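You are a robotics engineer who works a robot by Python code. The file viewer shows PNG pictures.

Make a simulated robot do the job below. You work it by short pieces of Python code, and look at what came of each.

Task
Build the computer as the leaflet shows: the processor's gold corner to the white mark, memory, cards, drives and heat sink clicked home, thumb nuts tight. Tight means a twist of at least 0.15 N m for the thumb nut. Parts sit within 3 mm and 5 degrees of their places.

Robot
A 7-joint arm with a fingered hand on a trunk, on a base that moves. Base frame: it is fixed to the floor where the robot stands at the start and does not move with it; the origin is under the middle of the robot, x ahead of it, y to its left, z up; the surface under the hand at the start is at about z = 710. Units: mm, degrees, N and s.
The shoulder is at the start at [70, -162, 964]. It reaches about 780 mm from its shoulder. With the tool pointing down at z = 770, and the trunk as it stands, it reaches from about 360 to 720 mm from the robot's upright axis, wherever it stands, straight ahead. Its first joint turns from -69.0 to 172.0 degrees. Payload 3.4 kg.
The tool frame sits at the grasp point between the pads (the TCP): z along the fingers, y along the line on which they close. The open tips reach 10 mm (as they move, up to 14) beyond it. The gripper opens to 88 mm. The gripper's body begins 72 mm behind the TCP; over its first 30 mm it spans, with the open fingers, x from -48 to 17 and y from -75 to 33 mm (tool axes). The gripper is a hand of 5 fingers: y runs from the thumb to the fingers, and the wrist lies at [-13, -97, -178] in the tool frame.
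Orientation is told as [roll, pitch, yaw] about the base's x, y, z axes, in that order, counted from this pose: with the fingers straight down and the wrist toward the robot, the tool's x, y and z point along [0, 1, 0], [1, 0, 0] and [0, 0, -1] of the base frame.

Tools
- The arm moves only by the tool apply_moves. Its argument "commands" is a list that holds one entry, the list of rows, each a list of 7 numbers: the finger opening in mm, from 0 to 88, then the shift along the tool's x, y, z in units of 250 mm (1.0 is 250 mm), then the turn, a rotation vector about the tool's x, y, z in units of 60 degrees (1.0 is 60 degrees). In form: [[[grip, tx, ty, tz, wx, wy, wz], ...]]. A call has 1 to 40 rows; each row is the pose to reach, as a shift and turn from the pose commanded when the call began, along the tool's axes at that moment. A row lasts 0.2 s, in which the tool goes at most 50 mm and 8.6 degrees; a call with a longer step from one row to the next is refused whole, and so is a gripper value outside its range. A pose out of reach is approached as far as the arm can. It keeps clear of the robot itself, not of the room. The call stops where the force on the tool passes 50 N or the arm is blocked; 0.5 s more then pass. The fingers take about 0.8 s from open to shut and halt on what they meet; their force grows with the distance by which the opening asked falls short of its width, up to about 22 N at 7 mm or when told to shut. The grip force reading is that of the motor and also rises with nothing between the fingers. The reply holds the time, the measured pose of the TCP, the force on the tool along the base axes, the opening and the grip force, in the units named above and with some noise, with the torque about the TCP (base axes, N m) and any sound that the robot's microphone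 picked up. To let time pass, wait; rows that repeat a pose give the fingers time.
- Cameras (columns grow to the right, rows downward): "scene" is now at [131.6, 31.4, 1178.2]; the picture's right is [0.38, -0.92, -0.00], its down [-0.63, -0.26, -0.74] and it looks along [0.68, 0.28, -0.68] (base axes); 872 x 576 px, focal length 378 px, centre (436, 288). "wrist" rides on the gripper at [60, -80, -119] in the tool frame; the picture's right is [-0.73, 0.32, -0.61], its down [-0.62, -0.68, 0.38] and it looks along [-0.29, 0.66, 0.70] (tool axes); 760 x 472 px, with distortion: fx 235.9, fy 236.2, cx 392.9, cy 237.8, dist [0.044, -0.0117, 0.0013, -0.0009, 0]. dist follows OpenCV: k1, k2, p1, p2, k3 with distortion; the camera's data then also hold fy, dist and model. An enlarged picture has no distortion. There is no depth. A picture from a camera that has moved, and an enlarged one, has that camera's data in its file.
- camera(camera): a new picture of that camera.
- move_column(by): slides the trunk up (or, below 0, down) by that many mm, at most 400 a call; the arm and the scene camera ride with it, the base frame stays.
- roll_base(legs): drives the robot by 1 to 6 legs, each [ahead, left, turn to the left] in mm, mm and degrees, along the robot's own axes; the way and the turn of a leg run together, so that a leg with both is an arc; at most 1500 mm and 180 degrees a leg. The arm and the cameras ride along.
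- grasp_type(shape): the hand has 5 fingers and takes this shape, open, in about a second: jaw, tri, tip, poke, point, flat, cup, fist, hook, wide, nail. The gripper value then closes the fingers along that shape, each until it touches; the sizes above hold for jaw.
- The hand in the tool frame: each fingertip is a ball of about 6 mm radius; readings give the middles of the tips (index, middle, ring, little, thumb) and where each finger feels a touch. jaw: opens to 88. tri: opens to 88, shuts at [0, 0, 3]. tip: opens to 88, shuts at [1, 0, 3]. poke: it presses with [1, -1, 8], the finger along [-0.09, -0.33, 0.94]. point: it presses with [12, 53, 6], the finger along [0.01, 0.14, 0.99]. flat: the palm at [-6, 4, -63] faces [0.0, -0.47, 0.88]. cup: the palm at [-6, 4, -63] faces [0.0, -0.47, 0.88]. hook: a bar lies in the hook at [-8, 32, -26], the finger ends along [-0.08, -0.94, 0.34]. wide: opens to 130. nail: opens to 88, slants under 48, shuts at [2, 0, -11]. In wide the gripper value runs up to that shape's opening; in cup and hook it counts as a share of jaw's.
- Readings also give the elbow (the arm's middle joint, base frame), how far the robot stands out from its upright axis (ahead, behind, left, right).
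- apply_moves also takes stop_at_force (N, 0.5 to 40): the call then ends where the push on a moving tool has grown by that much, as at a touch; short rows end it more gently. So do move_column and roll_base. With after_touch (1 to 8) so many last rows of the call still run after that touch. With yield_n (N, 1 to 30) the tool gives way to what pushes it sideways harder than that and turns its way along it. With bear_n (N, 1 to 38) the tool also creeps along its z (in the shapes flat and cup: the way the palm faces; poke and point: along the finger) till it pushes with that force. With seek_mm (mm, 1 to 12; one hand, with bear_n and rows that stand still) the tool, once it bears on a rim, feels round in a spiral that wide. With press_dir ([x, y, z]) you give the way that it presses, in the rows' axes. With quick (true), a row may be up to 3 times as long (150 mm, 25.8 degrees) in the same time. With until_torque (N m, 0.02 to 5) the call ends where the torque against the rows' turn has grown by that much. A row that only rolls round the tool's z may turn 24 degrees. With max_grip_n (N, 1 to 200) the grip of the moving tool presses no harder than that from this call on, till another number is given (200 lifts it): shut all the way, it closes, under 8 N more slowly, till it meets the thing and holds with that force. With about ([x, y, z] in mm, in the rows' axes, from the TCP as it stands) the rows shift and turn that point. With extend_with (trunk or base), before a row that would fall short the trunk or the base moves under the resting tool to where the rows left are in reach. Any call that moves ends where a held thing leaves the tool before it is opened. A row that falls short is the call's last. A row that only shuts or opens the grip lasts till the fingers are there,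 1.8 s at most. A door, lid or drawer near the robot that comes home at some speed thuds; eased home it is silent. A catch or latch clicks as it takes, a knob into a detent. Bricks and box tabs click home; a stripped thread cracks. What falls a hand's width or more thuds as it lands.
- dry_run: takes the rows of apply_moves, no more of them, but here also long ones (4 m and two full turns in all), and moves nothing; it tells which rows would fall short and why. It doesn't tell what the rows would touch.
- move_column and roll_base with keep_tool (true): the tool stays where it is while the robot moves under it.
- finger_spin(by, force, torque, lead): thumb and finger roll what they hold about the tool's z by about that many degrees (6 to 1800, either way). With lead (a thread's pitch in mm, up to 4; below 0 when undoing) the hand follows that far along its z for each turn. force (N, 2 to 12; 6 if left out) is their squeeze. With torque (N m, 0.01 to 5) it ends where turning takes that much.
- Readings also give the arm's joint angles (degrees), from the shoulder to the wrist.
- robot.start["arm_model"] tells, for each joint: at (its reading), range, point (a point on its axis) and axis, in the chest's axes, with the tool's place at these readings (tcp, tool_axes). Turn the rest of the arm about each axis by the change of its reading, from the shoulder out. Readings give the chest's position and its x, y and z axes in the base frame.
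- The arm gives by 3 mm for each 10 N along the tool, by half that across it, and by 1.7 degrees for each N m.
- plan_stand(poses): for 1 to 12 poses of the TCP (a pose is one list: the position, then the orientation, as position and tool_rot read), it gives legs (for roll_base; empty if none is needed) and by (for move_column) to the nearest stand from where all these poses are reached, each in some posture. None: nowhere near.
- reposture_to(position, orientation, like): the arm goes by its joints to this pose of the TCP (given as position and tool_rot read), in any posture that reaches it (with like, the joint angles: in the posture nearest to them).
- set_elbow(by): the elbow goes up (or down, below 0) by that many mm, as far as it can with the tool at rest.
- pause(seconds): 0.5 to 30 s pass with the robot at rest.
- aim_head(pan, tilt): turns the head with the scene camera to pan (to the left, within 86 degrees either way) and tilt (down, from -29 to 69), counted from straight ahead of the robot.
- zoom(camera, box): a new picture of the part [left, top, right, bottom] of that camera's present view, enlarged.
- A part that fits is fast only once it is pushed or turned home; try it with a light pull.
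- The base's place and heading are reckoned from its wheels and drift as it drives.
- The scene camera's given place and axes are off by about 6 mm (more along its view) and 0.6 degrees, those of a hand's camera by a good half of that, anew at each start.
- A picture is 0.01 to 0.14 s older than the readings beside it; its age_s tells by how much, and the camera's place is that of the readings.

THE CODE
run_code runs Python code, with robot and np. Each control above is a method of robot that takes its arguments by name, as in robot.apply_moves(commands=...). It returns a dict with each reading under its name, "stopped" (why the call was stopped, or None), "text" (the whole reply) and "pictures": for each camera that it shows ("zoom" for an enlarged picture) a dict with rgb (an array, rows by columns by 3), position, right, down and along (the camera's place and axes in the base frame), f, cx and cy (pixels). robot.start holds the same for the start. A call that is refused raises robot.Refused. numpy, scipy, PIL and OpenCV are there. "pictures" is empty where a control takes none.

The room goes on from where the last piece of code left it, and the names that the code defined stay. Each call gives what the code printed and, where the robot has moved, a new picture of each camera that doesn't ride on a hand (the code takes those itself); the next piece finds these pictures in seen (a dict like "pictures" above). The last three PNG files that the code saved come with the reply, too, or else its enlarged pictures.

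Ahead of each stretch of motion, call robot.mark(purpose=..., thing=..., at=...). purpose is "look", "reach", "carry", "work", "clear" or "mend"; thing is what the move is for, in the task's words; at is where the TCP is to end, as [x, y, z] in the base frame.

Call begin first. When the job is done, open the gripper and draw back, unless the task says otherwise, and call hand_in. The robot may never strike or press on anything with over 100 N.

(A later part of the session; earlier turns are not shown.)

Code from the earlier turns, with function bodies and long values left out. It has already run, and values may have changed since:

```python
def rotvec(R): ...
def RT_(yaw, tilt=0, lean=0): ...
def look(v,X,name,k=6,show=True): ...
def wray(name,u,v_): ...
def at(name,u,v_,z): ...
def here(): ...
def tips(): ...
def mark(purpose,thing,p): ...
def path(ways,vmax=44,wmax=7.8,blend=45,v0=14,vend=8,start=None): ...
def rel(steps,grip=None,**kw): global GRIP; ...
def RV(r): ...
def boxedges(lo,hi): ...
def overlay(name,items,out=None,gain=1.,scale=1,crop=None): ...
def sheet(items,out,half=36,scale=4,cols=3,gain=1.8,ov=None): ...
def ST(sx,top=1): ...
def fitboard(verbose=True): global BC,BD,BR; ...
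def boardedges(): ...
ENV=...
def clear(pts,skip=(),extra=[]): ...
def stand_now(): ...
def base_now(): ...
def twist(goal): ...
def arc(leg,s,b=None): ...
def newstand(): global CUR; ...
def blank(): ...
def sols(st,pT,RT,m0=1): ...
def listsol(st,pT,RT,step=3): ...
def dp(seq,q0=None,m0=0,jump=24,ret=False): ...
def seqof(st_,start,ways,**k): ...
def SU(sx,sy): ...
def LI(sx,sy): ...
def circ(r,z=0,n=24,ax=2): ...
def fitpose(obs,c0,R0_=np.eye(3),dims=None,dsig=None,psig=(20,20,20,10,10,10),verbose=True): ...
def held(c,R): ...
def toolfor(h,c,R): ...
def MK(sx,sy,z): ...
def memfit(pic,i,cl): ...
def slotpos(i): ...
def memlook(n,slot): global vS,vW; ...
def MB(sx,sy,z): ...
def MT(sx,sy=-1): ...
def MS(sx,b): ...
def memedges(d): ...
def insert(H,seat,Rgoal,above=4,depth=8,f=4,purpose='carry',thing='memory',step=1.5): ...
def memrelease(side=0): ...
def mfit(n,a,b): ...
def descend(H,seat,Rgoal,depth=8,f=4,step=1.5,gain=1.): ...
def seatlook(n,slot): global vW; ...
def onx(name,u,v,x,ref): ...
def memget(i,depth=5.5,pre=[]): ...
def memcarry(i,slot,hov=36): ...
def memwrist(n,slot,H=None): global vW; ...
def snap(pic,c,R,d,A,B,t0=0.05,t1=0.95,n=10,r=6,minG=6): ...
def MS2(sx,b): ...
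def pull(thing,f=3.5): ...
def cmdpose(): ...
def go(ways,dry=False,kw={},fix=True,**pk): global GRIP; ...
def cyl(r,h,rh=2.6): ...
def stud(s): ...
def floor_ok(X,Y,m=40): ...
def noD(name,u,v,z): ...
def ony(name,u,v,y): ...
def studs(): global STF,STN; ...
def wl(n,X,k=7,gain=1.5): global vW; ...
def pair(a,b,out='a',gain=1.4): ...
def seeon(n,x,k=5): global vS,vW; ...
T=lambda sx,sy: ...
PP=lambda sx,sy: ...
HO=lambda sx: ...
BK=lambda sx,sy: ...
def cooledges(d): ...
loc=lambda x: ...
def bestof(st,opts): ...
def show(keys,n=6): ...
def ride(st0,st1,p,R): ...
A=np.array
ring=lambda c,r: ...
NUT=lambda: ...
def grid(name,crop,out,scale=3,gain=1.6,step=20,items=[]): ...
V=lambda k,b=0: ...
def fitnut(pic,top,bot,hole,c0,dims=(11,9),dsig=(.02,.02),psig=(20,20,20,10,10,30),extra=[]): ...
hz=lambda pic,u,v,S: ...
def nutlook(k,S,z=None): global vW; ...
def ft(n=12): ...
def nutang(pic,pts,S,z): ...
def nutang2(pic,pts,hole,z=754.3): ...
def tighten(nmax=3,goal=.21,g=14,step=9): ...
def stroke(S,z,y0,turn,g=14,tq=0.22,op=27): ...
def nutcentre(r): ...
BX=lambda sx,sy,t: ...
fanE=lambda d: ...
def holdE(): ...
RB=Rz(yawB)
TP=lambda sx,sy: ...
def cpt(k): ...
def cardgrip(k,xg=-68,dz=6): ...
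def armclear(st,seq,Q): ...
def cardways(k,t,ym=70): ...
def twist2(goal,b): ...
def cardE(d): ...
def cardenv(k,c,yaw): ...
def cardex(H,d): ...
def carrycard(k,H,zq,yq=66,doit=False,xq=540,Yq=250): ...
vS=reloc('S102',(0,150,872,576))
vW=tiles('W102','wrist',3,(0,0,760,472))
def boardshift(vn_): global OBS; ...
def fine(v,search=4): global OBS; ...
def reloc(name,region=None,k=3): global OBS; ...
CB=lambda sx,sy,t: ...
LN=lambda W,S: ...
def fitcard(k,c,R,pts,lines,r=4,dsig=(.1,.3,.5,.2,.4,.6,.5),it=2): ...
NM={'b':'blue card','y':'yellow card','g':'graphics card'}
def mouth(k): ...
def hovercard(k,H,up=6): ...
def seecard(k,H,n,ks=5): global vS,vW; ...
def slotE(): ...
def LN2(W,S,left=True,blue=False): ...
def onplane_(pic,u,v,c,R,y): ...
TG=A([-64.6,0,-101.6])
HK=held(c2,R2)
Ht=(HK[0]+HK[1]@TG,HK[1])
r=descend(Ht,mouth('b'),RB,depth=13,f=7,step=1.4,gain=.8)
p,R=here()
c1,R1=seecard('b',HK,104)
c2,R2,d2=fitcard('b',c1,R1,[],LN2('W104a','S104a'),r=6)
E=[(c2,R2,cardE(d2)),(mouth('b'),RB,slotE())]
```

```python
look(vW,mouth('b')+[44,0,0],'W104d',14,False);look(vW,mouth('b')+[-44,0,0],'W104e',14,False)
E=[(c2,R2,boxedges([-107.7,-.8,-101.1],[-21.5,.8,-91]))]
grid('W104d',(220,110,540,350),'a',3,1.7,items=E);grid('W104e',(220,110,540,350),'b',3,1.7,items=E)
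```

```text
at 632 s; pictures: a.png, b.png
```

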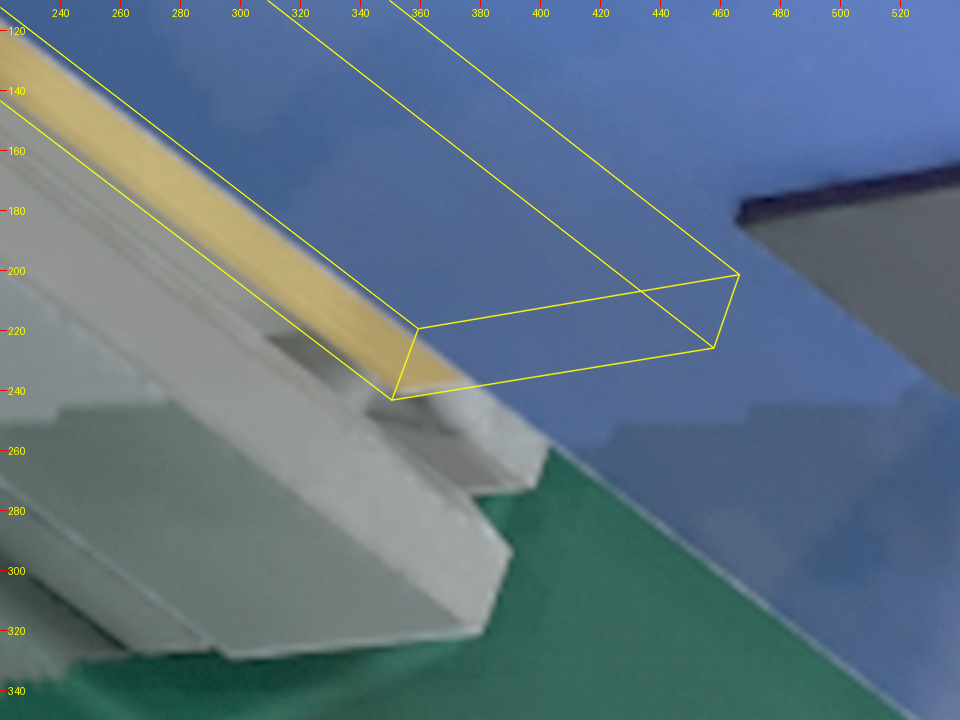

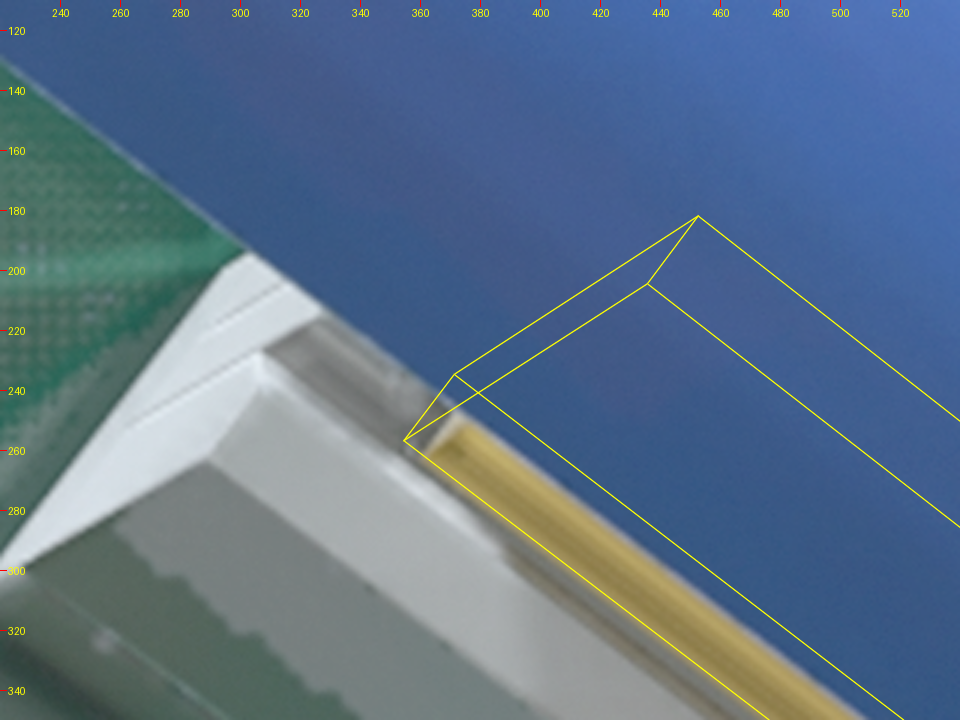

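```python
HK=held(c2,R2);Ht=(HK[0]+HK[1]@TG,HK[1]);pt,Rt=toolfor(Ht,mouth('b')+[-1.5,0,0],RB)
pc=cmdpose();p,R=here();e=pt-pc;w=np.degrees(rotvec(Rt@R.T));print(e,w)
mark('work',NM['b'],pt-[0,0,9])
rel([[e[0],e[1]*.5,e[2]-.5,*w]])
r=rel([[0,0,-z] for z in np.arange(1.2,14,1.2)],stop_at_force=7)
p,R=here();print('bracket top',p+R@HK[0],'tongue',p+R@Ht[0]-mouth('b'))
```

```text
[-0.8  0.7  3.7] [0.6 1.7 0.5]
t632.5 p [593.3 186.  791. ] rpy [-4.7 -1.9 90.8] F [ 0.3  0.6 -1.6] M [0.02, -0.02, -0.04] w 3.3 gf 10.9 q [63, 75, -92, 101, 114, -37, -67] | touch: [[6.8, 3.0, 3.9], [-6.7, 3.6, 3.1], -, -, [1.1, -6.2, 3.0]] ; joints allow a turn about the tool's z of: [20.0, -160.0]
t634.3 p [590.4 184.8 787.6] rpy [-4.6 -1.8 90.5] F [-1.2  0.4  2.2] M [0.0, -0.02, 0.01] w 3.5 gf 10.6 q [62, 74, -92, 101, 114, -36, -68] | touch: [[6.8, 4.2, 3.6], [-7.0, 3.0, 1.3], -, -, [0.9, -5.9, 3.3]] ; joints allow a turn about the tool's z of: [20.0, -160.0] ; stopped in row 7: the force on the tool changed by as much as was asked; the commanded pose now lies on the row's line, as far along as the tool got
bracket top [656.6 182.  835.5] tongue [-2.9 -0.1 -3.6]
at 634 s; pictures: scene
```

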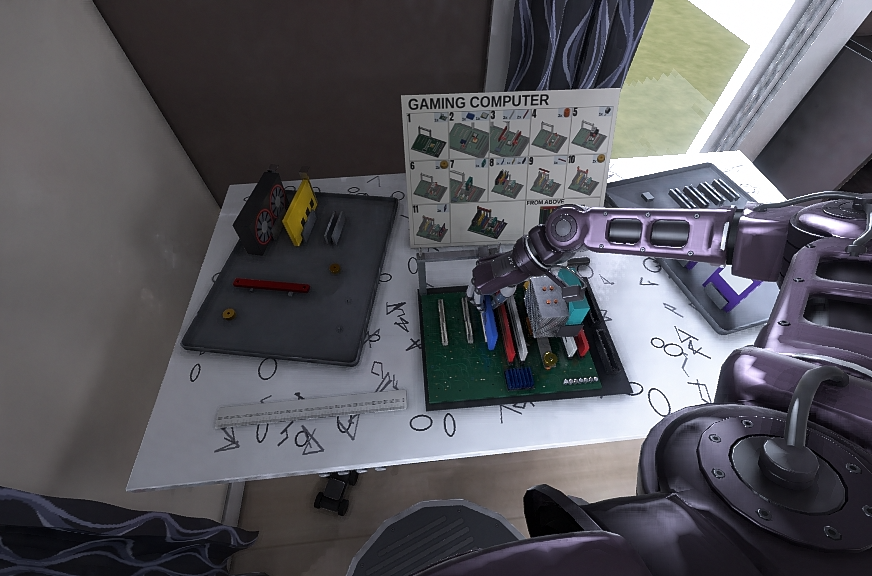

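```python
def checkcard(k,H,n,LNf=None,ends=True):
    c1,R1=seecard(k,H,n);W,S='W%da'%n,'S%da'%n
    c2,R2,d2=fitcard(k,c1,R1,[],(LNf or LN2)(W,S),r=7,it=3)
    print('tongue-mouth',c2+R2@TG-mouth(k),'rot',np.round(np.degrees(rotvec(R2@RB.T)),2).tolist(),'pred',c1+R1@TG-mouth(k),'tool',here()[0],'cmd',cmdpose())
    overlay(W,[(c2,R2,cardE(d2)),(mouth(k),RB,slotE())],'c',1.6,1.2)
    if ends:
        look(vW,mouth(k)+[44,0,0],'W%dd'%n,14,False);look(vW,mouth(k)+[-44,0,0],'W%de'%n,14,False)
        E=[(c2,R2,boxedges([-107.7,-.8,-101.1],[-21.5,.8,-91]))]
        grid('W%dd'%n,(220,110,540,350),'a',2.5,1.7,items=E);grid('W%de'%n,(220,110,540,350),'b',2.5,1.7,items=E)
    else: overlay(S,[(c2,R2,cardE(d2)),(mouth(k),RB,slotE())],'b',1.7)
    return c2,R2,d2
c2,R2,d2=checkcard('b',HK,105)
```

```text
S105 board 42 table 25 med 0.25 d [0.04, 0.07, -0.06, -0.03, 0.04, 0.01]
W105 board 23 table 13 med 0.2 d [0.2, -0.17, 0.14, 0.04, 0.04, -0.0]
c [655.4 182.6 838.5] rot [-0.02, -0.03, 0.01] dims [  9.   21.4 134.4   4.9  41.7  91.1  90.6] sd [0.33, 0.13, 0.35, 0.16, 0.17, 0.08, 0.1, 0.26, 0.24, 0.12, 0.33, 0.42, 0.5] res [0.7 0.2 0.2 0.7 0.8 0.  0.6 0.  0.  0.  0.4 0.5 0.  0.  0.4 0.4 0.4 0.7 0.7 0.6 1.1 0.  1.8 0.4 0.1 0.6 0.6 0.6 0.9 0.7 1.9 1.7 1.6 1.6 1.4 0.1 0.3
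 0.1 0.3 0.1 1.  1.  0.7 1.  1.2 0.  0.3 0.  0.3 0.2 0.5 0.5 0.5 1.9 0.2 0.7 0.2 0.  0. ]
tongue-mouth [-0.6  0.1 -2.7] rot [-0.28, -2.31, 0.05] pred [-2.9 -0.  -3.6] tool [590.4 184.9 787.6] cmd [592.3 184.7 787.2]
at 634 s; pictures: scene, c.png, a.png, b.png
```

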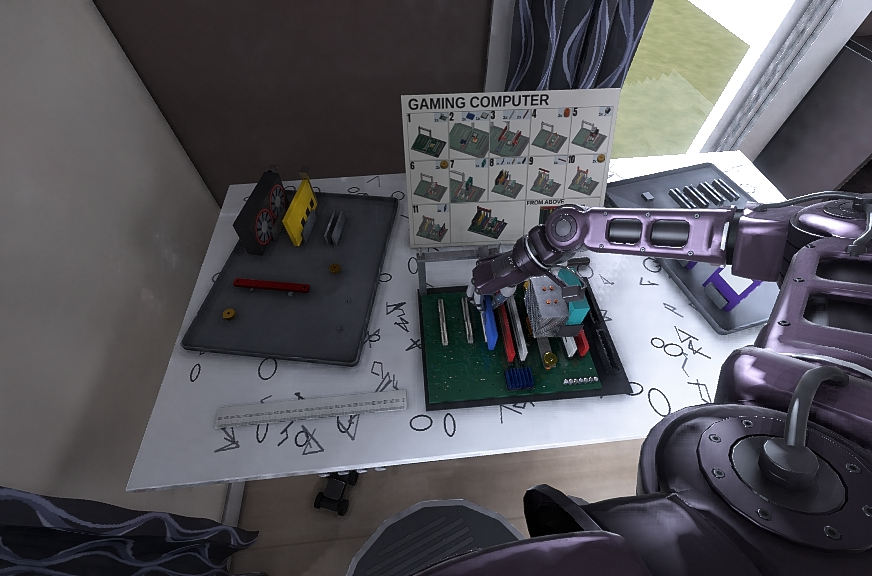

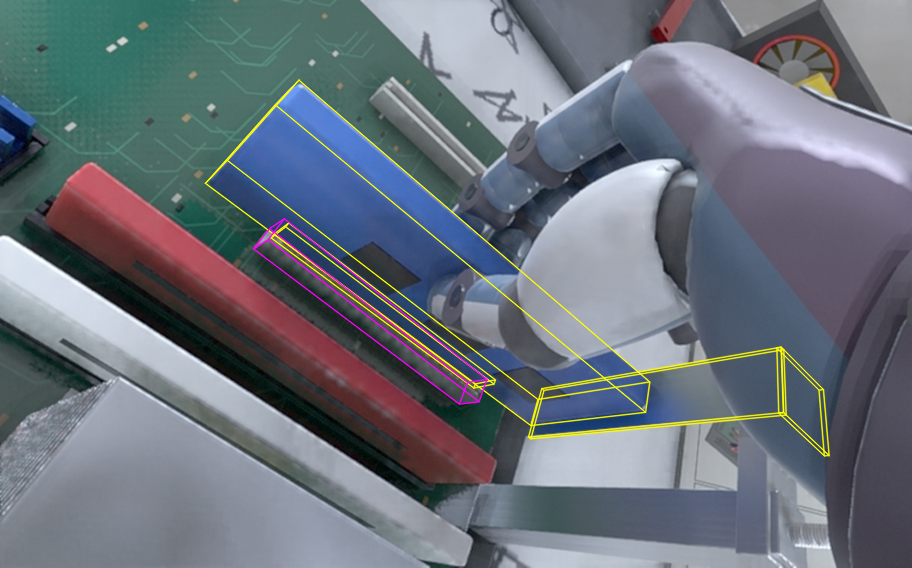

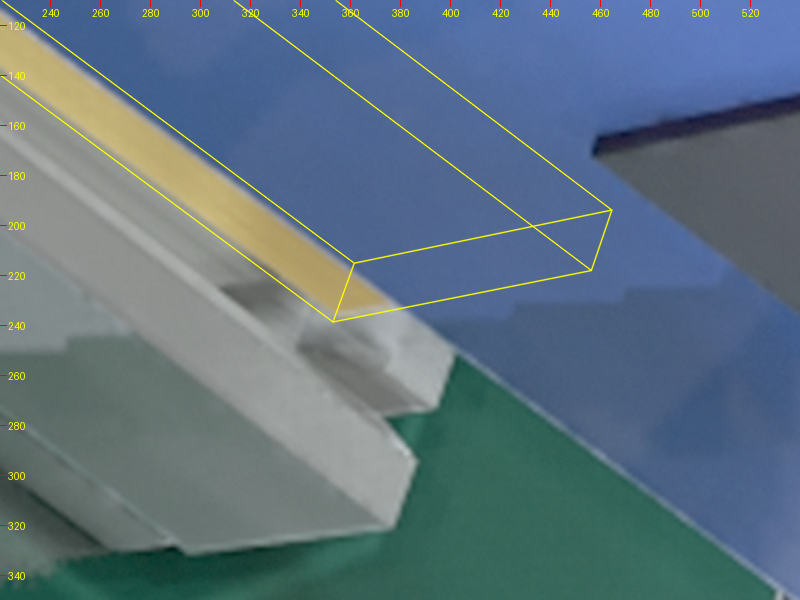

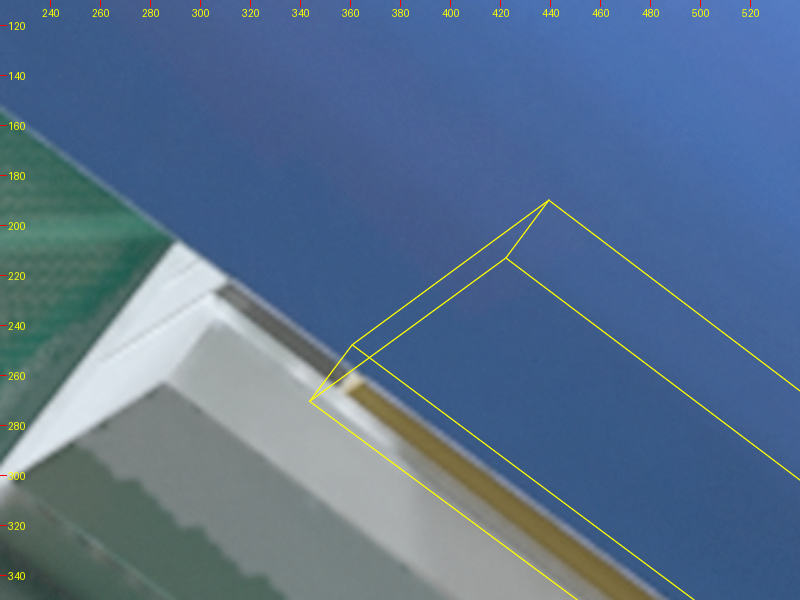

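```python
m=mouth('b')
for y in (-.9,-1.2):
    print('far block',[onplane_('W103c',*uv,m,RB,y) for uv in [(386.5,273),(376,262),(366,256)]])
    print('near block',[onplane_('W103b',*uv,m,RB,y) for uv in [(319,217),(332,233),(335,245)]])
print('far block top',[np.round(RB.T@(at('W103c',*uv,737.1)-m),1) for uv in [(386.5,273),(393.5,255),(382,246),(376,262),(376,300),(382,285),(398,242)]])
print('near block top',[np.round(RB.T@(at('W103b',*uv,737.1)-m),1) for uv in [(319,217),(330,204),(345,215),(332,233),(306,226),(338,193),(347,179),(297,246)]])
print('tongue far',onplane_('W105d',353,236,m,RB,-.8),onplane_('W104d',352,240,m,RB,-.8),'near',onplane_('W104e',362,261,m,RB,-.8))
look(vS,mouth('y')+[44,0,0],'S105y',14,False);look(vS,mouth('y')+[-44,0,0],'S105z',14,False);pair('S105y','S105z','a',1.2)
```

```text
far block [array([46.3, -0.9, -0.3]), array([44.1, -0.9,  0.3]), array([42.7, -0.9, -0.1])]
near block [array([-47. ,  -0.9,   0.7]), array([-45. ,  -0.9,  -0.4]), array([-43.8,  -0.9,  -2. ])]
far block [array([45.9, -1.2,  0.3]), array([43.6, -1.2,  0.9]), array([42.3, -1.2,  0.6])]
near block [array([-47.1,  -1.2,   1.3]), array([-45.1,  -1.2,   0.3]), array([-43.9,  -1.2,  -1.4])]
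far block top [array([46.1, -1.1,  0. ]), array([46.1,  1.1,  0. ]), array([44.2,  1.1,  0. ]), array([44.2, -0.8,  0. ]), array([46.1, -4.3,  0. ]), array([46.1, -2.5,  0. ]), array([46.1,  2.7,  0. ])]
near block top [array([-46.9,  -0.6,   0. ]), array([-46.9,   1.1,   0. ]), array([-45.1,   1.1,   0. ]), array([-45. ,  -1.1,   0. ]), array([-47.3,  -2.1,   0. ]), array([-46.9,   2.5,   0. ]), array([-47.1,   4.1,   0. ]), array([-46.9,  -4.1,   0. ])]
tongue far [42.1 -0.8  0. ] [42.5 -0.8 -0.6] near [-43.5  -0.8  -1.8]
at 634 s; pictures: a.png
```

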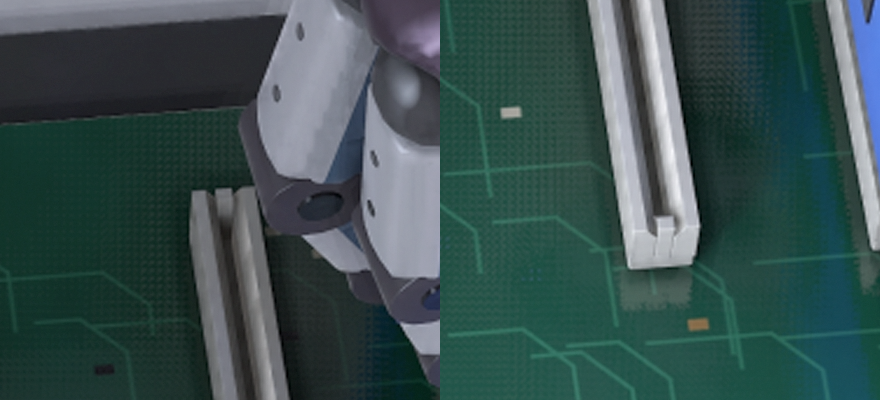

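```python
HK=held(c2,R2);Ht=(HK[0]+HK[1]@TG,HK[1])
mark('work',NM['b'],here()[0]+[2,0,-6])
r=rel([[-1.5,0,1.8],[-3.6,-.4,2.0],[-3.6,-.4,2.0]])
r=rel([[0,0,-z] for z in np.arange(1.,6.1,1.)],stop_at_force=6)
c2,R2,d2=checkcard('b',HK,106)
```

```text
t635.1 p [589.8 185.7 789.6] rpy [-4.7 -2.  90.6] F [ 2.5 -0.5  0. ] M [-0.01, -0.02, -0.01] w 3.1 gf 11.1 q [62, 75, -92, 102, 113, -36, -67] | touch: [[6.8, 4.9, 4.2], [-6.4, 3.9, 3.2], -, -, [-0.3, -5.9, 2.9]] ; joints allow a turn about the tool's z of: [20.0, -160.0]
t636.9 p [588.8 185.8 786. ] rpy [-4.7 -2.  90.6] F [ 0.7 -0.6  0.9] M [-0.03, -0.03, 0.0] w 3.1 gf 11.0 q [62, 75, -92, 102, 113, -36, -67] | touch: [[7.0, 4.2, 4.4], [-6.5, 3.8, 3.4], -, -, [0.7, -6.2, 2.4]] ; joints allow a turn about the tool's z of: [20.0, -160.0] ; stopped in row 6: the force on the tool changed by as much as was asked; the commanded pose now lies on the row's line, as far along as the tool got
S106 board 43 table 25 med 0.21 d [0.05, 0.08, -0.03, -0.03, 0.04, 0.02]
W106 board 23 table 13 med 0.23 d [0.15, 0.45, -0.44, -0.03, -0.01, 0.02]
c [651.7 183.2 840.4] rot [0.05, 0.03, 0.03] dims [  9.   21.4 134.4   4.9  41.5  91.2  90.6] sd [0.33, 0.14, 0.35, 0.15, 0.16, 0.09, 0.1, 0.25, 0.24, 0.12, 0.34, 0.41, 0.5] res [0.9 0.  0.5 0.5 1.5 0.1 0.5 0.1 0.1 0.1 0.4 0.  0.  0.  0.  0.4 0.4 0.9 0.5 0.5 0.7 0.3 2.7 0.4 0.3 0.6 0.6 0.4 0.6 0.4 1.8 1.6 1.6 1.4 1.4 0.1 0.2
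 0.2 0.2 0.2 1.  0.7 0.7 1.  1.  0.2 0.  0.2 0.2 0.2 0.7 0.9 0.9 0.3 0.2 0.2 0.5 0.2]
tongue-mouth [-0.5  0.1 -2.9] rot [-0.55, -4.34, 0.1] pred [-2.   0.9 -4.3] tool [588.9 185.6 786. ] cmd [588.6 184.  787.1]
at 637 s; pictures: scene, c.png, a.png, b.png
```

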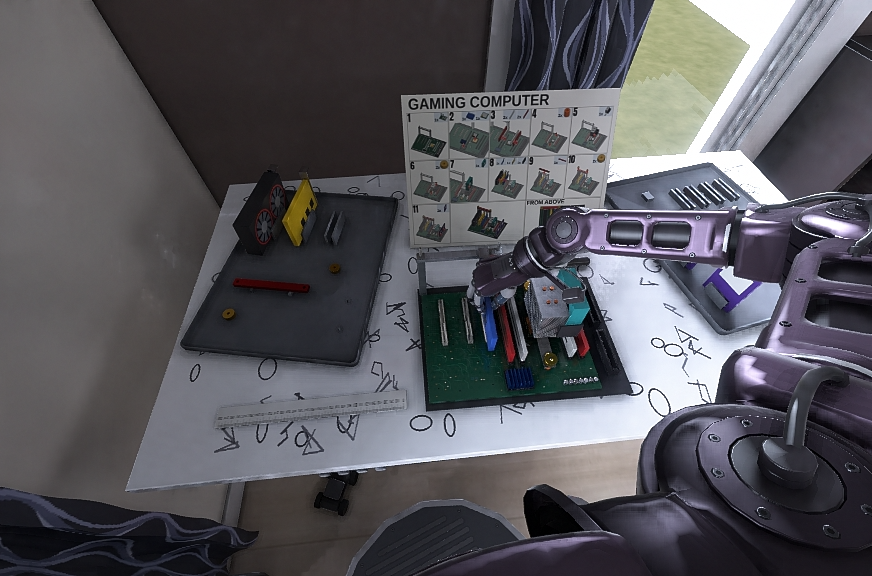

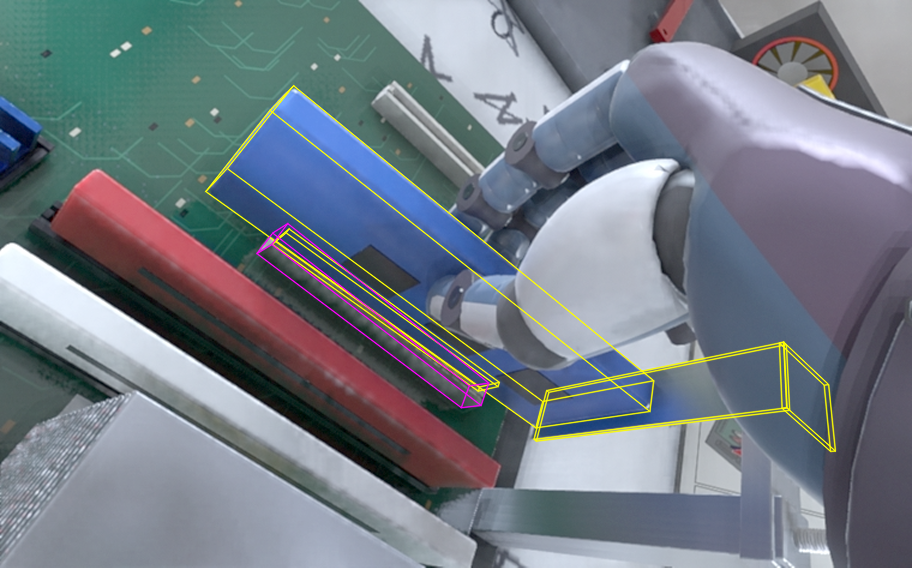

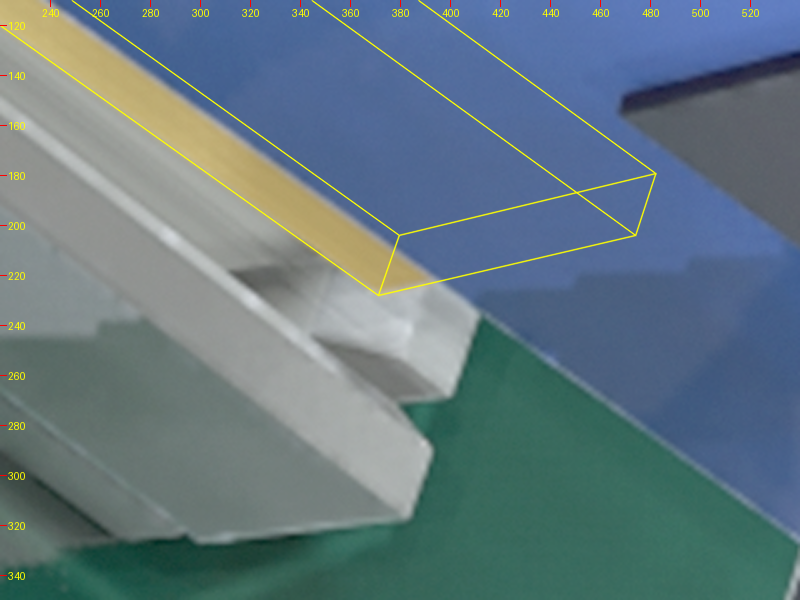

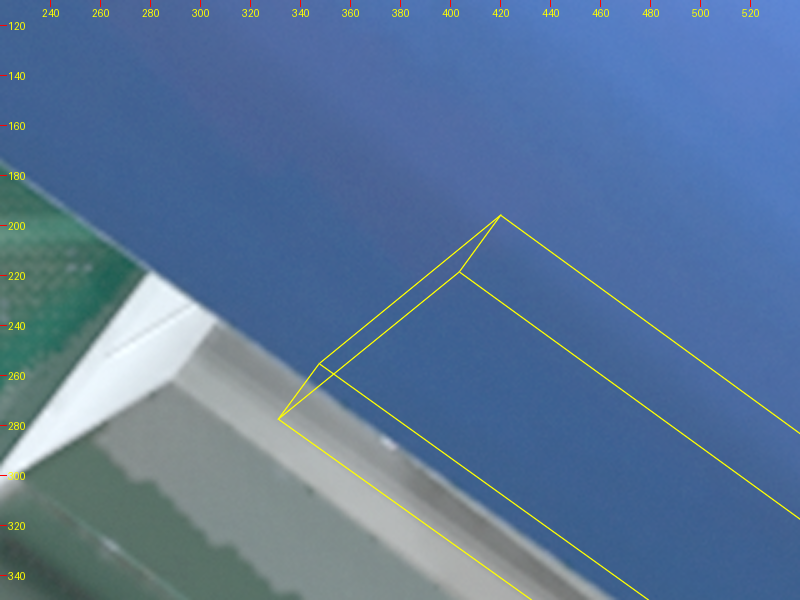

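```python
HK=held(c2,R2);Ht=(HK[0]+HK[1]@TG,HK[1]);p,R=here();pc=cmdpose()
pt,Rt=toolfor(Ht,mouth('b')+[-.5,0,-2.4],RV([0,.5,0])@RB);e=pt-p+[.3,.6,0];w=np.degrees(rotvec(Rt@R.T));print(e,w)
mark('work',NM['b'],pt-[0,0,6])
r=rel([[*(e*f),*(w*f)] for f in (.25,.5,.75,1.)],max_grip_n=16)
c2,R2,d2=checkcard('b',HK,107)
```

```text
[ 4.7 -0.   0.9] [ 0.6  4.8 -0.1]
t638.1 p [591.8 183.3 788.4] rpy [ 0.6 -2.4 90.2] F [-3.4 -0.3  1.7] M [0.01, -0.06, 0.01] w 2.7 gf 16.0 q [62, 73, -90, 97, 119, -42, -69] | touch: [[6.3, 4.3, 3.2], [-7.6, 4.5, 3.0], -, -, [-0.6, -5.6, 2.6]] ; joints allow a turn about the tool's z of: [20.0, -140.0]
S107 board 43 table 24 med 0.25 d [0.02, 0.06, -0.04, -0.03, 0.03, 0.01]
W107 board 23 table 6 med 0.34 d [-0.54, 0.74, -0.36, -0.04, -0.1, -0.16]
c [657.3 181.8 838.3] rot [0.19, -0.02, -0.02] dims [  9.   21.3 134.1   4.8  41.4  91.2  90.6] sd [0.31, 0.13, 0.35, 0.16, 0.17, 0.08, 0.09, 0.26, 0.23, 0.1, 0.35, 0.37, 0.5] res [0.7 0.2 0.7 1.2 1.2 0.1 0.  0.  0.  0.  0.5 0.1 0.  0.  0.5 0.1 0.  0.4 0.4 0.6 2.9 0.1 0.3 0.1 0.7 0.7 0.7 0.7 0.7 1.3 1.1 0.7 0.8 0.7 0.  0.  0.1
 0.3 0.2 0.1 0.1 0.4 0.4 0.2 0.  0.2 0.1 0.4 0.1 1.  1.  1.  0.4 0.4 0.2 0.2 0.2 0.  0. ]
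tongue-mouth [-0.6  0.2 -1.8] rot [-0.02, -1.2, -0.38] pred [-2.5 -2.1 -0.9] tool [591.7 183.1 788.4] cmd [593.  183.8 787.7]
at 638 s; pictures: scene, c.png, a.png, b.png
```

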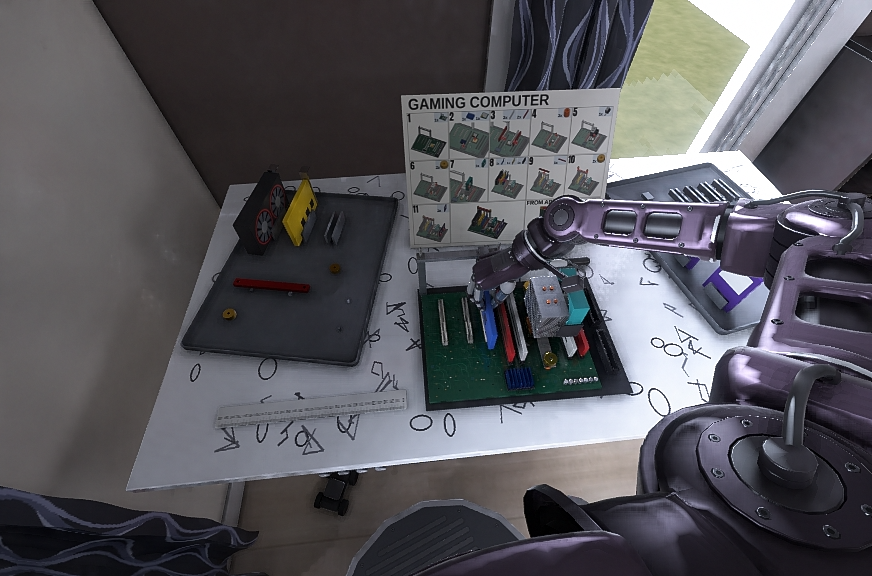

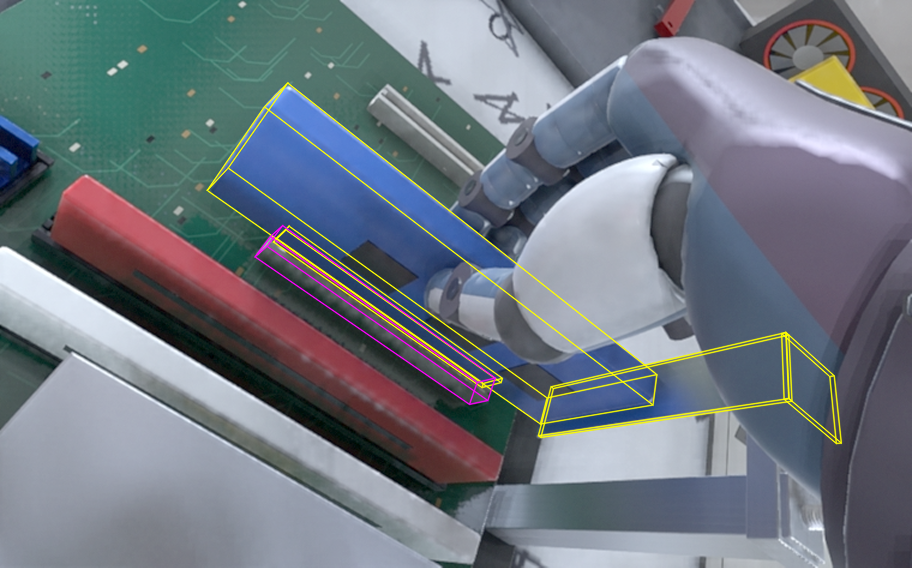

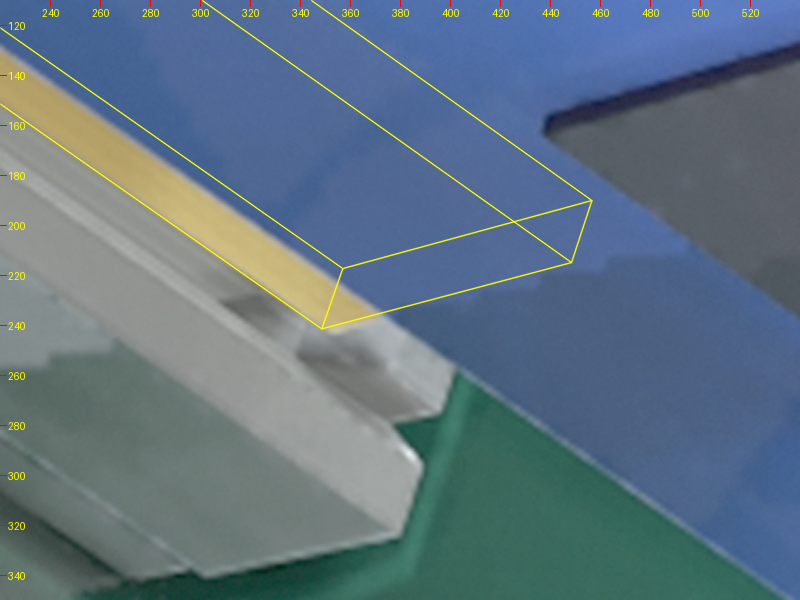

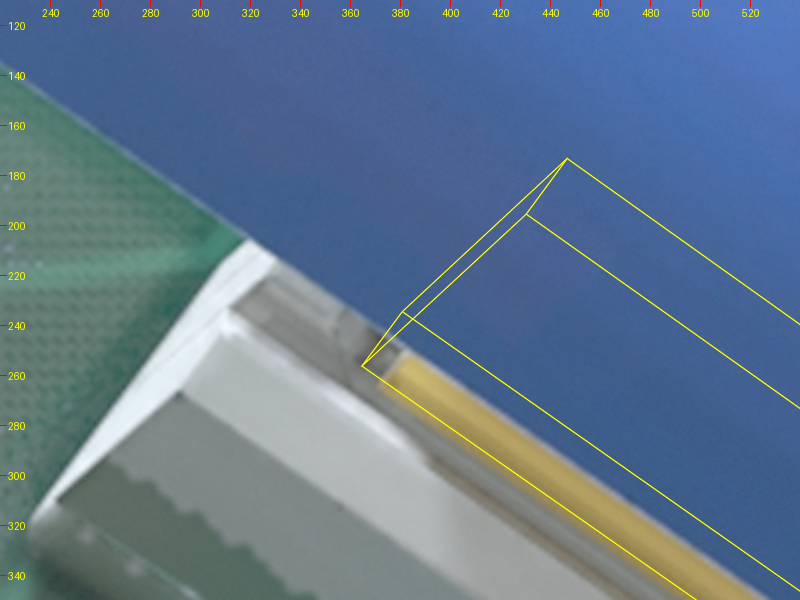

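```python
HK=held(c2,R2);Ht=(HK[0]+HK[1]@TG,HK[1])
r=rel([[-.4*min(i,2),0,-1.*i,0,.6*min(i,5),0] for i in range(1,12)],stop_at_force=12)
c2,R2,d2=checkcard('b',HK,108)
```

```text
t640.7 p [591.6 184.7 784.1] rpy [ 3.4 -2.1 90.1] F [-3.4 -1.1  3.2] M [0.01, -0.06, 0.05] w 2.3 gf 16.2 q [62, 71, -90, 94, 121, -45, -69] | touch: [[7.6, 4.2, 3.3], [-5.2, 4.1, 3.1], -, -, [0.5, -6.2, 2.1]] ; joints allow a turn about the tool's z of: [20.0, -130.0] ; stopped in row 11: the force on the tool changed by as much as was asked; the commanded pose now lies on the row's line, as far along as the tool got
S108 board 43 table 24 med 0.21 d [0.02, 0.05, -0.0, -0.03, 0.02, 0.02]
W108 board 24 table 11 med 0.3 d [-0.1, -0.43, -0.8, 0.06, -0.01, 0.13]
c [654.9 182.2 836.7] rot [-0.13, -0.08, -0.03] dims [  9.   21.3 134.3   4.8  41.4  91.4  90.6] sd [0.41, 0.14, 0.4, 0.17, 0.19, 0.08, 0.09, 0.26, 0.26, 0.11, 0.37, 0.39, 0.5] res [0.2 0.8 0.6 0.8 0.3 0.  0.  0.  0.  0.  0.4 0.  0.  0.  0.4 3.4 0.1 0.  0.  0.3 0.7 0.4 2.8 2.9 1.5 0.2 0.2 0.4 0.4 0.6 1.3 1.3 1.  0.9 0.9 0.1 0.1
 0.1 0.1 0.  0.5 0.5 0.3 0.3 0.2 0.  0.3 0.  0.2 0.7 0.4 0.4 0.3 0.3 0.1 0.1 0.6]
tongue-mouth [-0.4  0.4 -4.9] rot [-0.05, -2.64, -0.22] pred [-3.5  1.5 -6.2] tool [591.4 184.6 784.1] cmd [592.3 184.  784.4]
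at 641 s; pictures: scene, c.png, a.png, b.png
```

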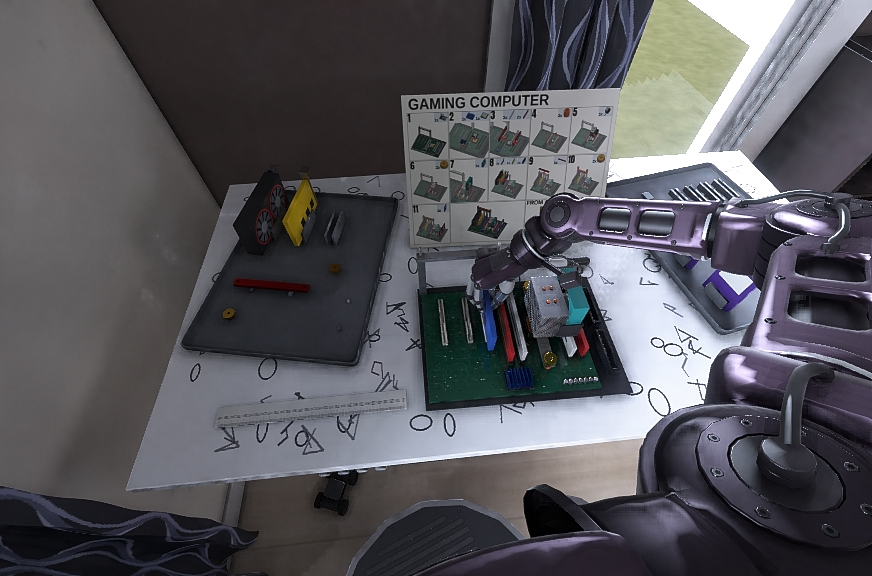

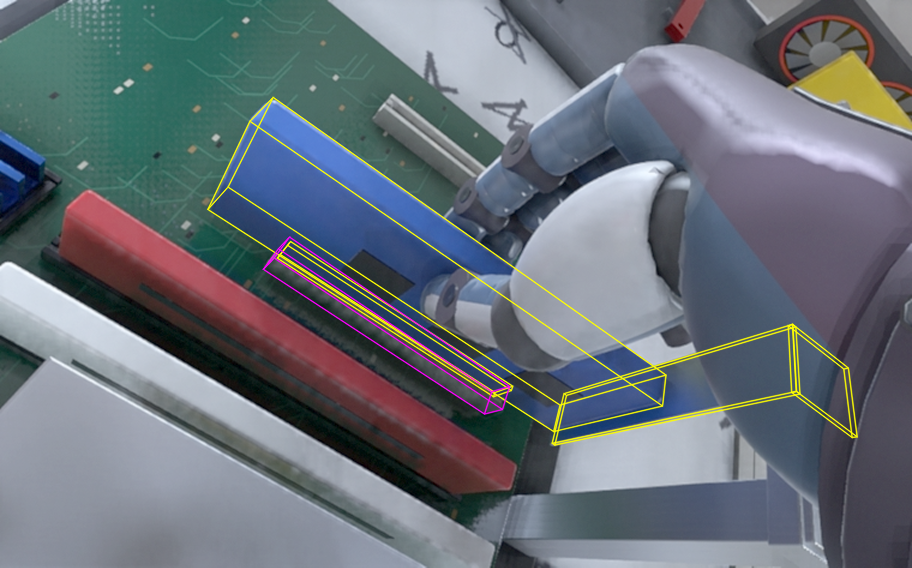

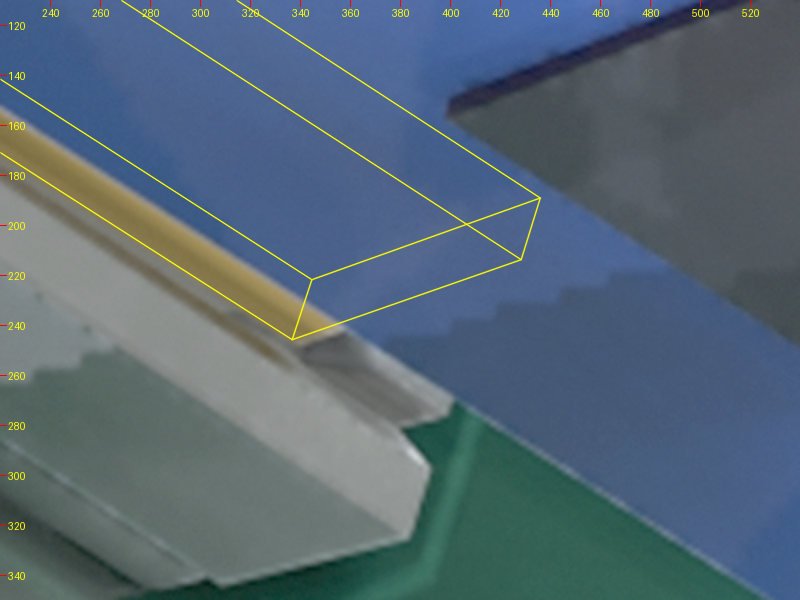

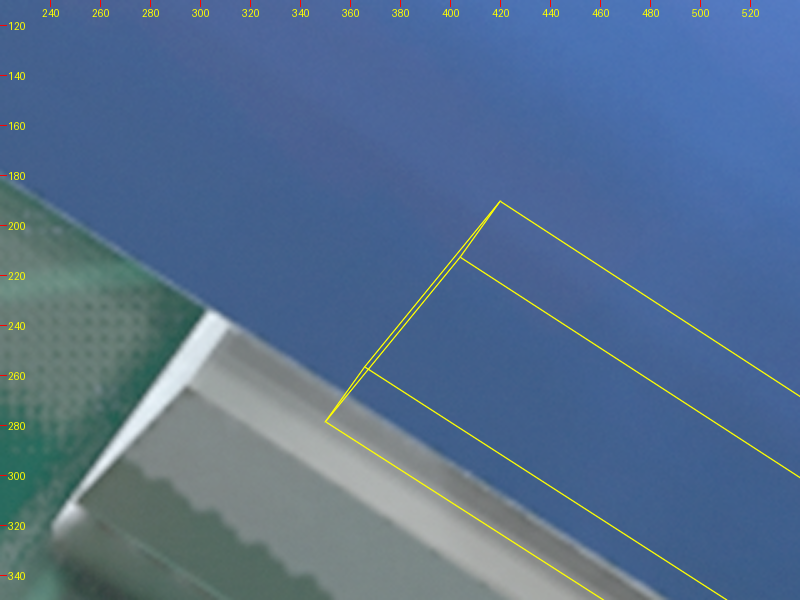

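```python
HK=held(c2,R2);Ht=(HK[0]+HK[1]@TG,HK[1])
r=rel([[.3*min(i,6),0,-1.*i,0,.4*min(i,6),0] for i in range(1,13)],stop_at_force=18,max_grip_n=22)
c2,R2,d2=checkcard('b',HK,109,ends=False)
```

```text
t643.7 p [594.1 184.4 784.4] rpy [ 5.7 -2.1 89.8] F [-2.3 -0.5  6.4] M [-0.01, -0.07, -0.1] w 2.3 gf 22.1 q [61, 70, -89, 91, 122, -48, -70] | touch: [[12.3, 3.6, 2.9], [-5.0, 3.0, 1.6], -, -, [2.7, -6.8, 2.7]] ; joints allow a turn about the tool's z of: [30.0, -80.0] ; stopped in row 12: the force on the tool changed by as much as was asked; the commanded pose now lies on the row's line, as far along as the tool got
S109 board 43 table 24 med 0.21 d [0.02, 0.05, -0.01, -0.03, 0.01, 0.02]
W109 board 25 table 10 med 0.21 d [-0.26, -0.01, -0.31, -0.03, -0.1, -0.01]
c [654.9 182.  835.8] rot [0.01, -0.03, -0.01] dims [  9.1  21.2 134.4   4.7  41.   91.5  90.6] sd [0.36, 0.15, 0.43, 0.16, 0.19, 0.09, 0.13, 0.3, 0.26, 0.1, 0.49, 0.45, 0.5] res [0.4 0.6 0.4 1.  0.6 0.1 0.1 0.1 0.5 0.1 0.5 0.1 0.4 0.4 0.4 0.8 0.5 0.1 0.4 1.1 1.  1.4 2.1 1.2 0.4 0.2 0.  0.  0.2 0.2 0.9 0.6 0.4 0.6 0.6 0.  0.
 0.  0.2 0.5 0.4 0.2 0.  0.  0.4 0.3 0.  0.3 0.2 0.3 0.8 0.5 0.3 0.1 1.1 0.3 0.4]
tongue-mouth [-0.1  0.5 -5.9] rot [0.22, -2.82, -0.14] pred [ 0.1  0.1 -4.7] tool [594.1 184.4 784.4] cmd [593.8 183.7 781.9]
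at 644 s; pictures: scene, c.png, b.png
```

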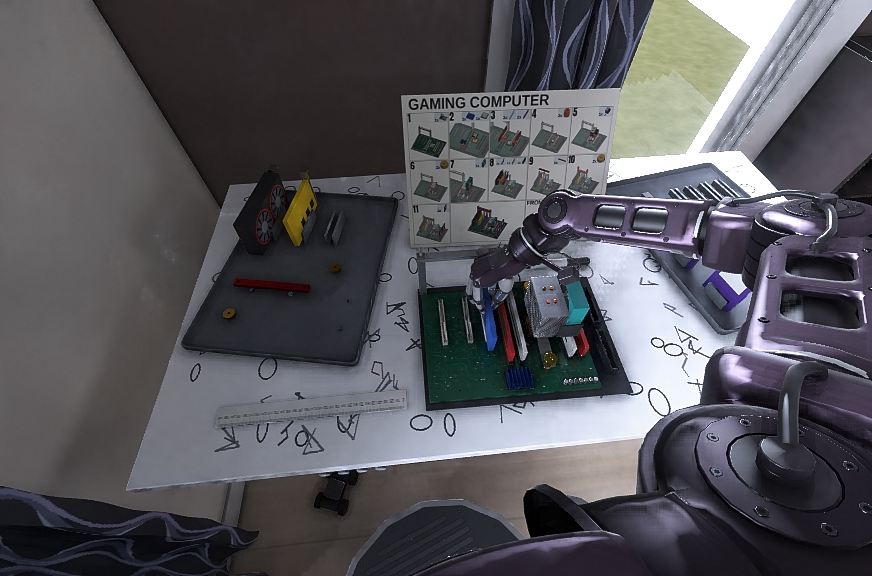

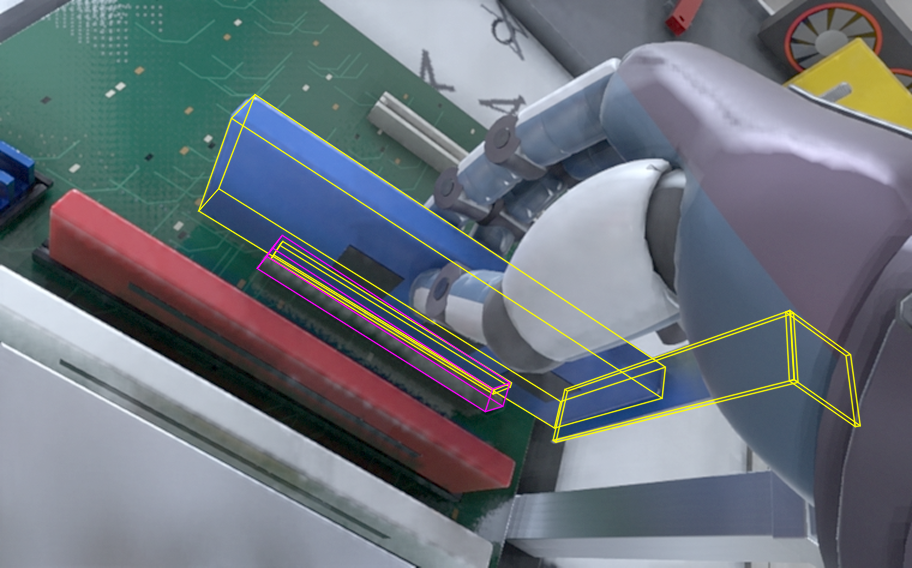

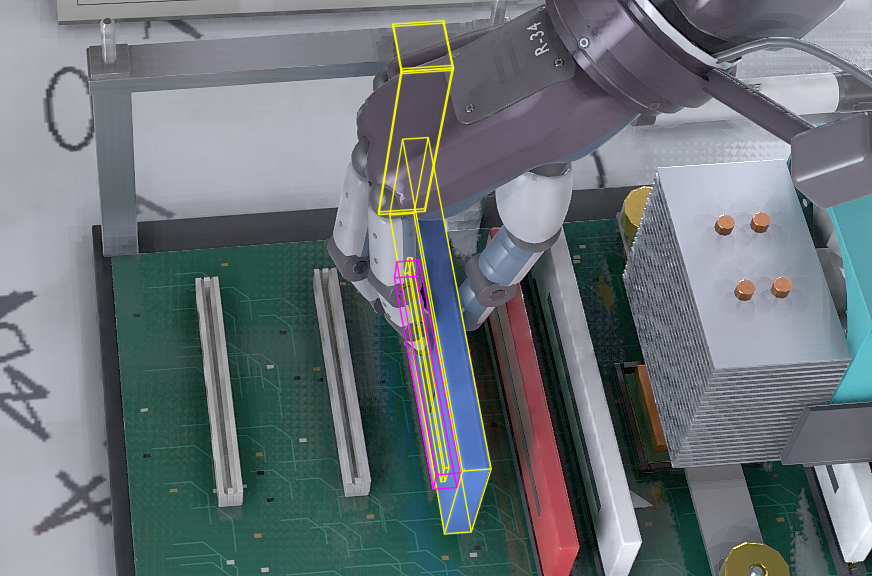

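```python
def topat(c,R,d,x): return c+R@[x,0,-d[4]]
mark('work',NM['b'],topat(c2,R2,d2,-32))
r=rel([[0,0,1.5]],grip=20,max_grip_n=12)
Rp=RT_(90,-20);tp=topat(c2,R2,d2,-35);ptp=tp+[0,0,6]-Rp@[7,1,3];p0,R_=here()
ways=[(p0+[0,-1,22],RT_(90,0),18),(ptp+[-6,0,14],RT_(90,-16),4),(ptp+[0,0,5],Rp,2)]
ENV['kb']=([c2[0]+10.5,c2[1],715],0,[21,18,c2[2]-715]);ENV['cb']=([c2[0]-67,c2[1],740],0,[134,9.5,52])
print(clear(path(ways+[(ptp-[0,0,6],Rp)],blend=8),skip=('cb',)))
r=go(ways,blend=8,v0=6,vend=5,vmax=14,wmax=6);print(r['fingertips'],tips()[[0,1,4]]-tp)
c3,R3,d3=checkcard('b',held(c2,R2),110,ends=False)
```

```text
t644.4 p [594.4 184.1 782.6] rpy [ 5.8 -2.1 89.9] F [0.4 0.4 0.4] M [-0.03, -0.01, -0.03] w 9.6 gf 0.2 q [61, 70, -89, 91, 122, -48, -70] | joints allow a turn about the tool's z of: [30.0, -80.0]
{'cooler': (16, 6), 'postR': (23, 3), 'kb': (5, 13), 'rail': (18, 13), 's1': (36, 12), 'fan': (31, 4)}
t646.2 p [628.  181.2 810.2] rpy [-20.    0.   90.2] F [ 0.3 -0.4  0.6] M [0.01, 0.01, 0.02] w 0.7 gf 0.1 q [62, 77, -90, 106, 95, -27, -59] | joints allow a turn about the tool's z of: [10.0, -180.0]
[[6.7, 6.0, 4.9], [-7.6, 7.6, 4.7], [-20.9, -5.1, -46.5], [-30.1, -6.9, -51.9], [0.0, -7.5, 2.8]] [[ 1.3  4.9 10.2]
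 [14.7  6.5 15.3]
 [ 7.  -8.6 14.5]]
S110 board 44 table 25 med 0.2 d [0.02, 0.05, 0.01, -0.02, 0.01, 0.01]
W110 board 21 table 6 med 0.28 d [-0.05, -0.73, -0.01, 0.14, -0.01, 0.05]
c [652.3 181.3 838.3] rot [0.02, -0.01, -0.01] dims [  8.9  21.3 133.4   4.7  41.5  91.6  90.6] sd [0.76, 0.41, 0.67, 0.19, 0.27, 0.14, 0.11, 0.3, 0.48, 0.11, 0.4, 0.54, 0.5] res [0.4 0.  0.  0.  1.7 0.  0.  0.6 0.1 0.1 0.  0.  0.  0.  0.  1.7 1.4 0.7 0.3 0.  0.5 0.  0.  0.  0.1 0.7 0.4 0.4 0.2 0.  0.7 0.7 0.7 0.9 1.1 0.1 0.1
 0.1 0.1 0.1 0.2 0.  0.  0.5 0.5]
tongue-mouth [-1.   0.1 -4.5] rot [0.05, -3.79, -0.61] pred [-0.2  0.6 -5.9] tool [627.9 181.3 810.2] cmd [627.1 180.8 809.7]
at 646 s; pictures: scene, c.png, b.png
```

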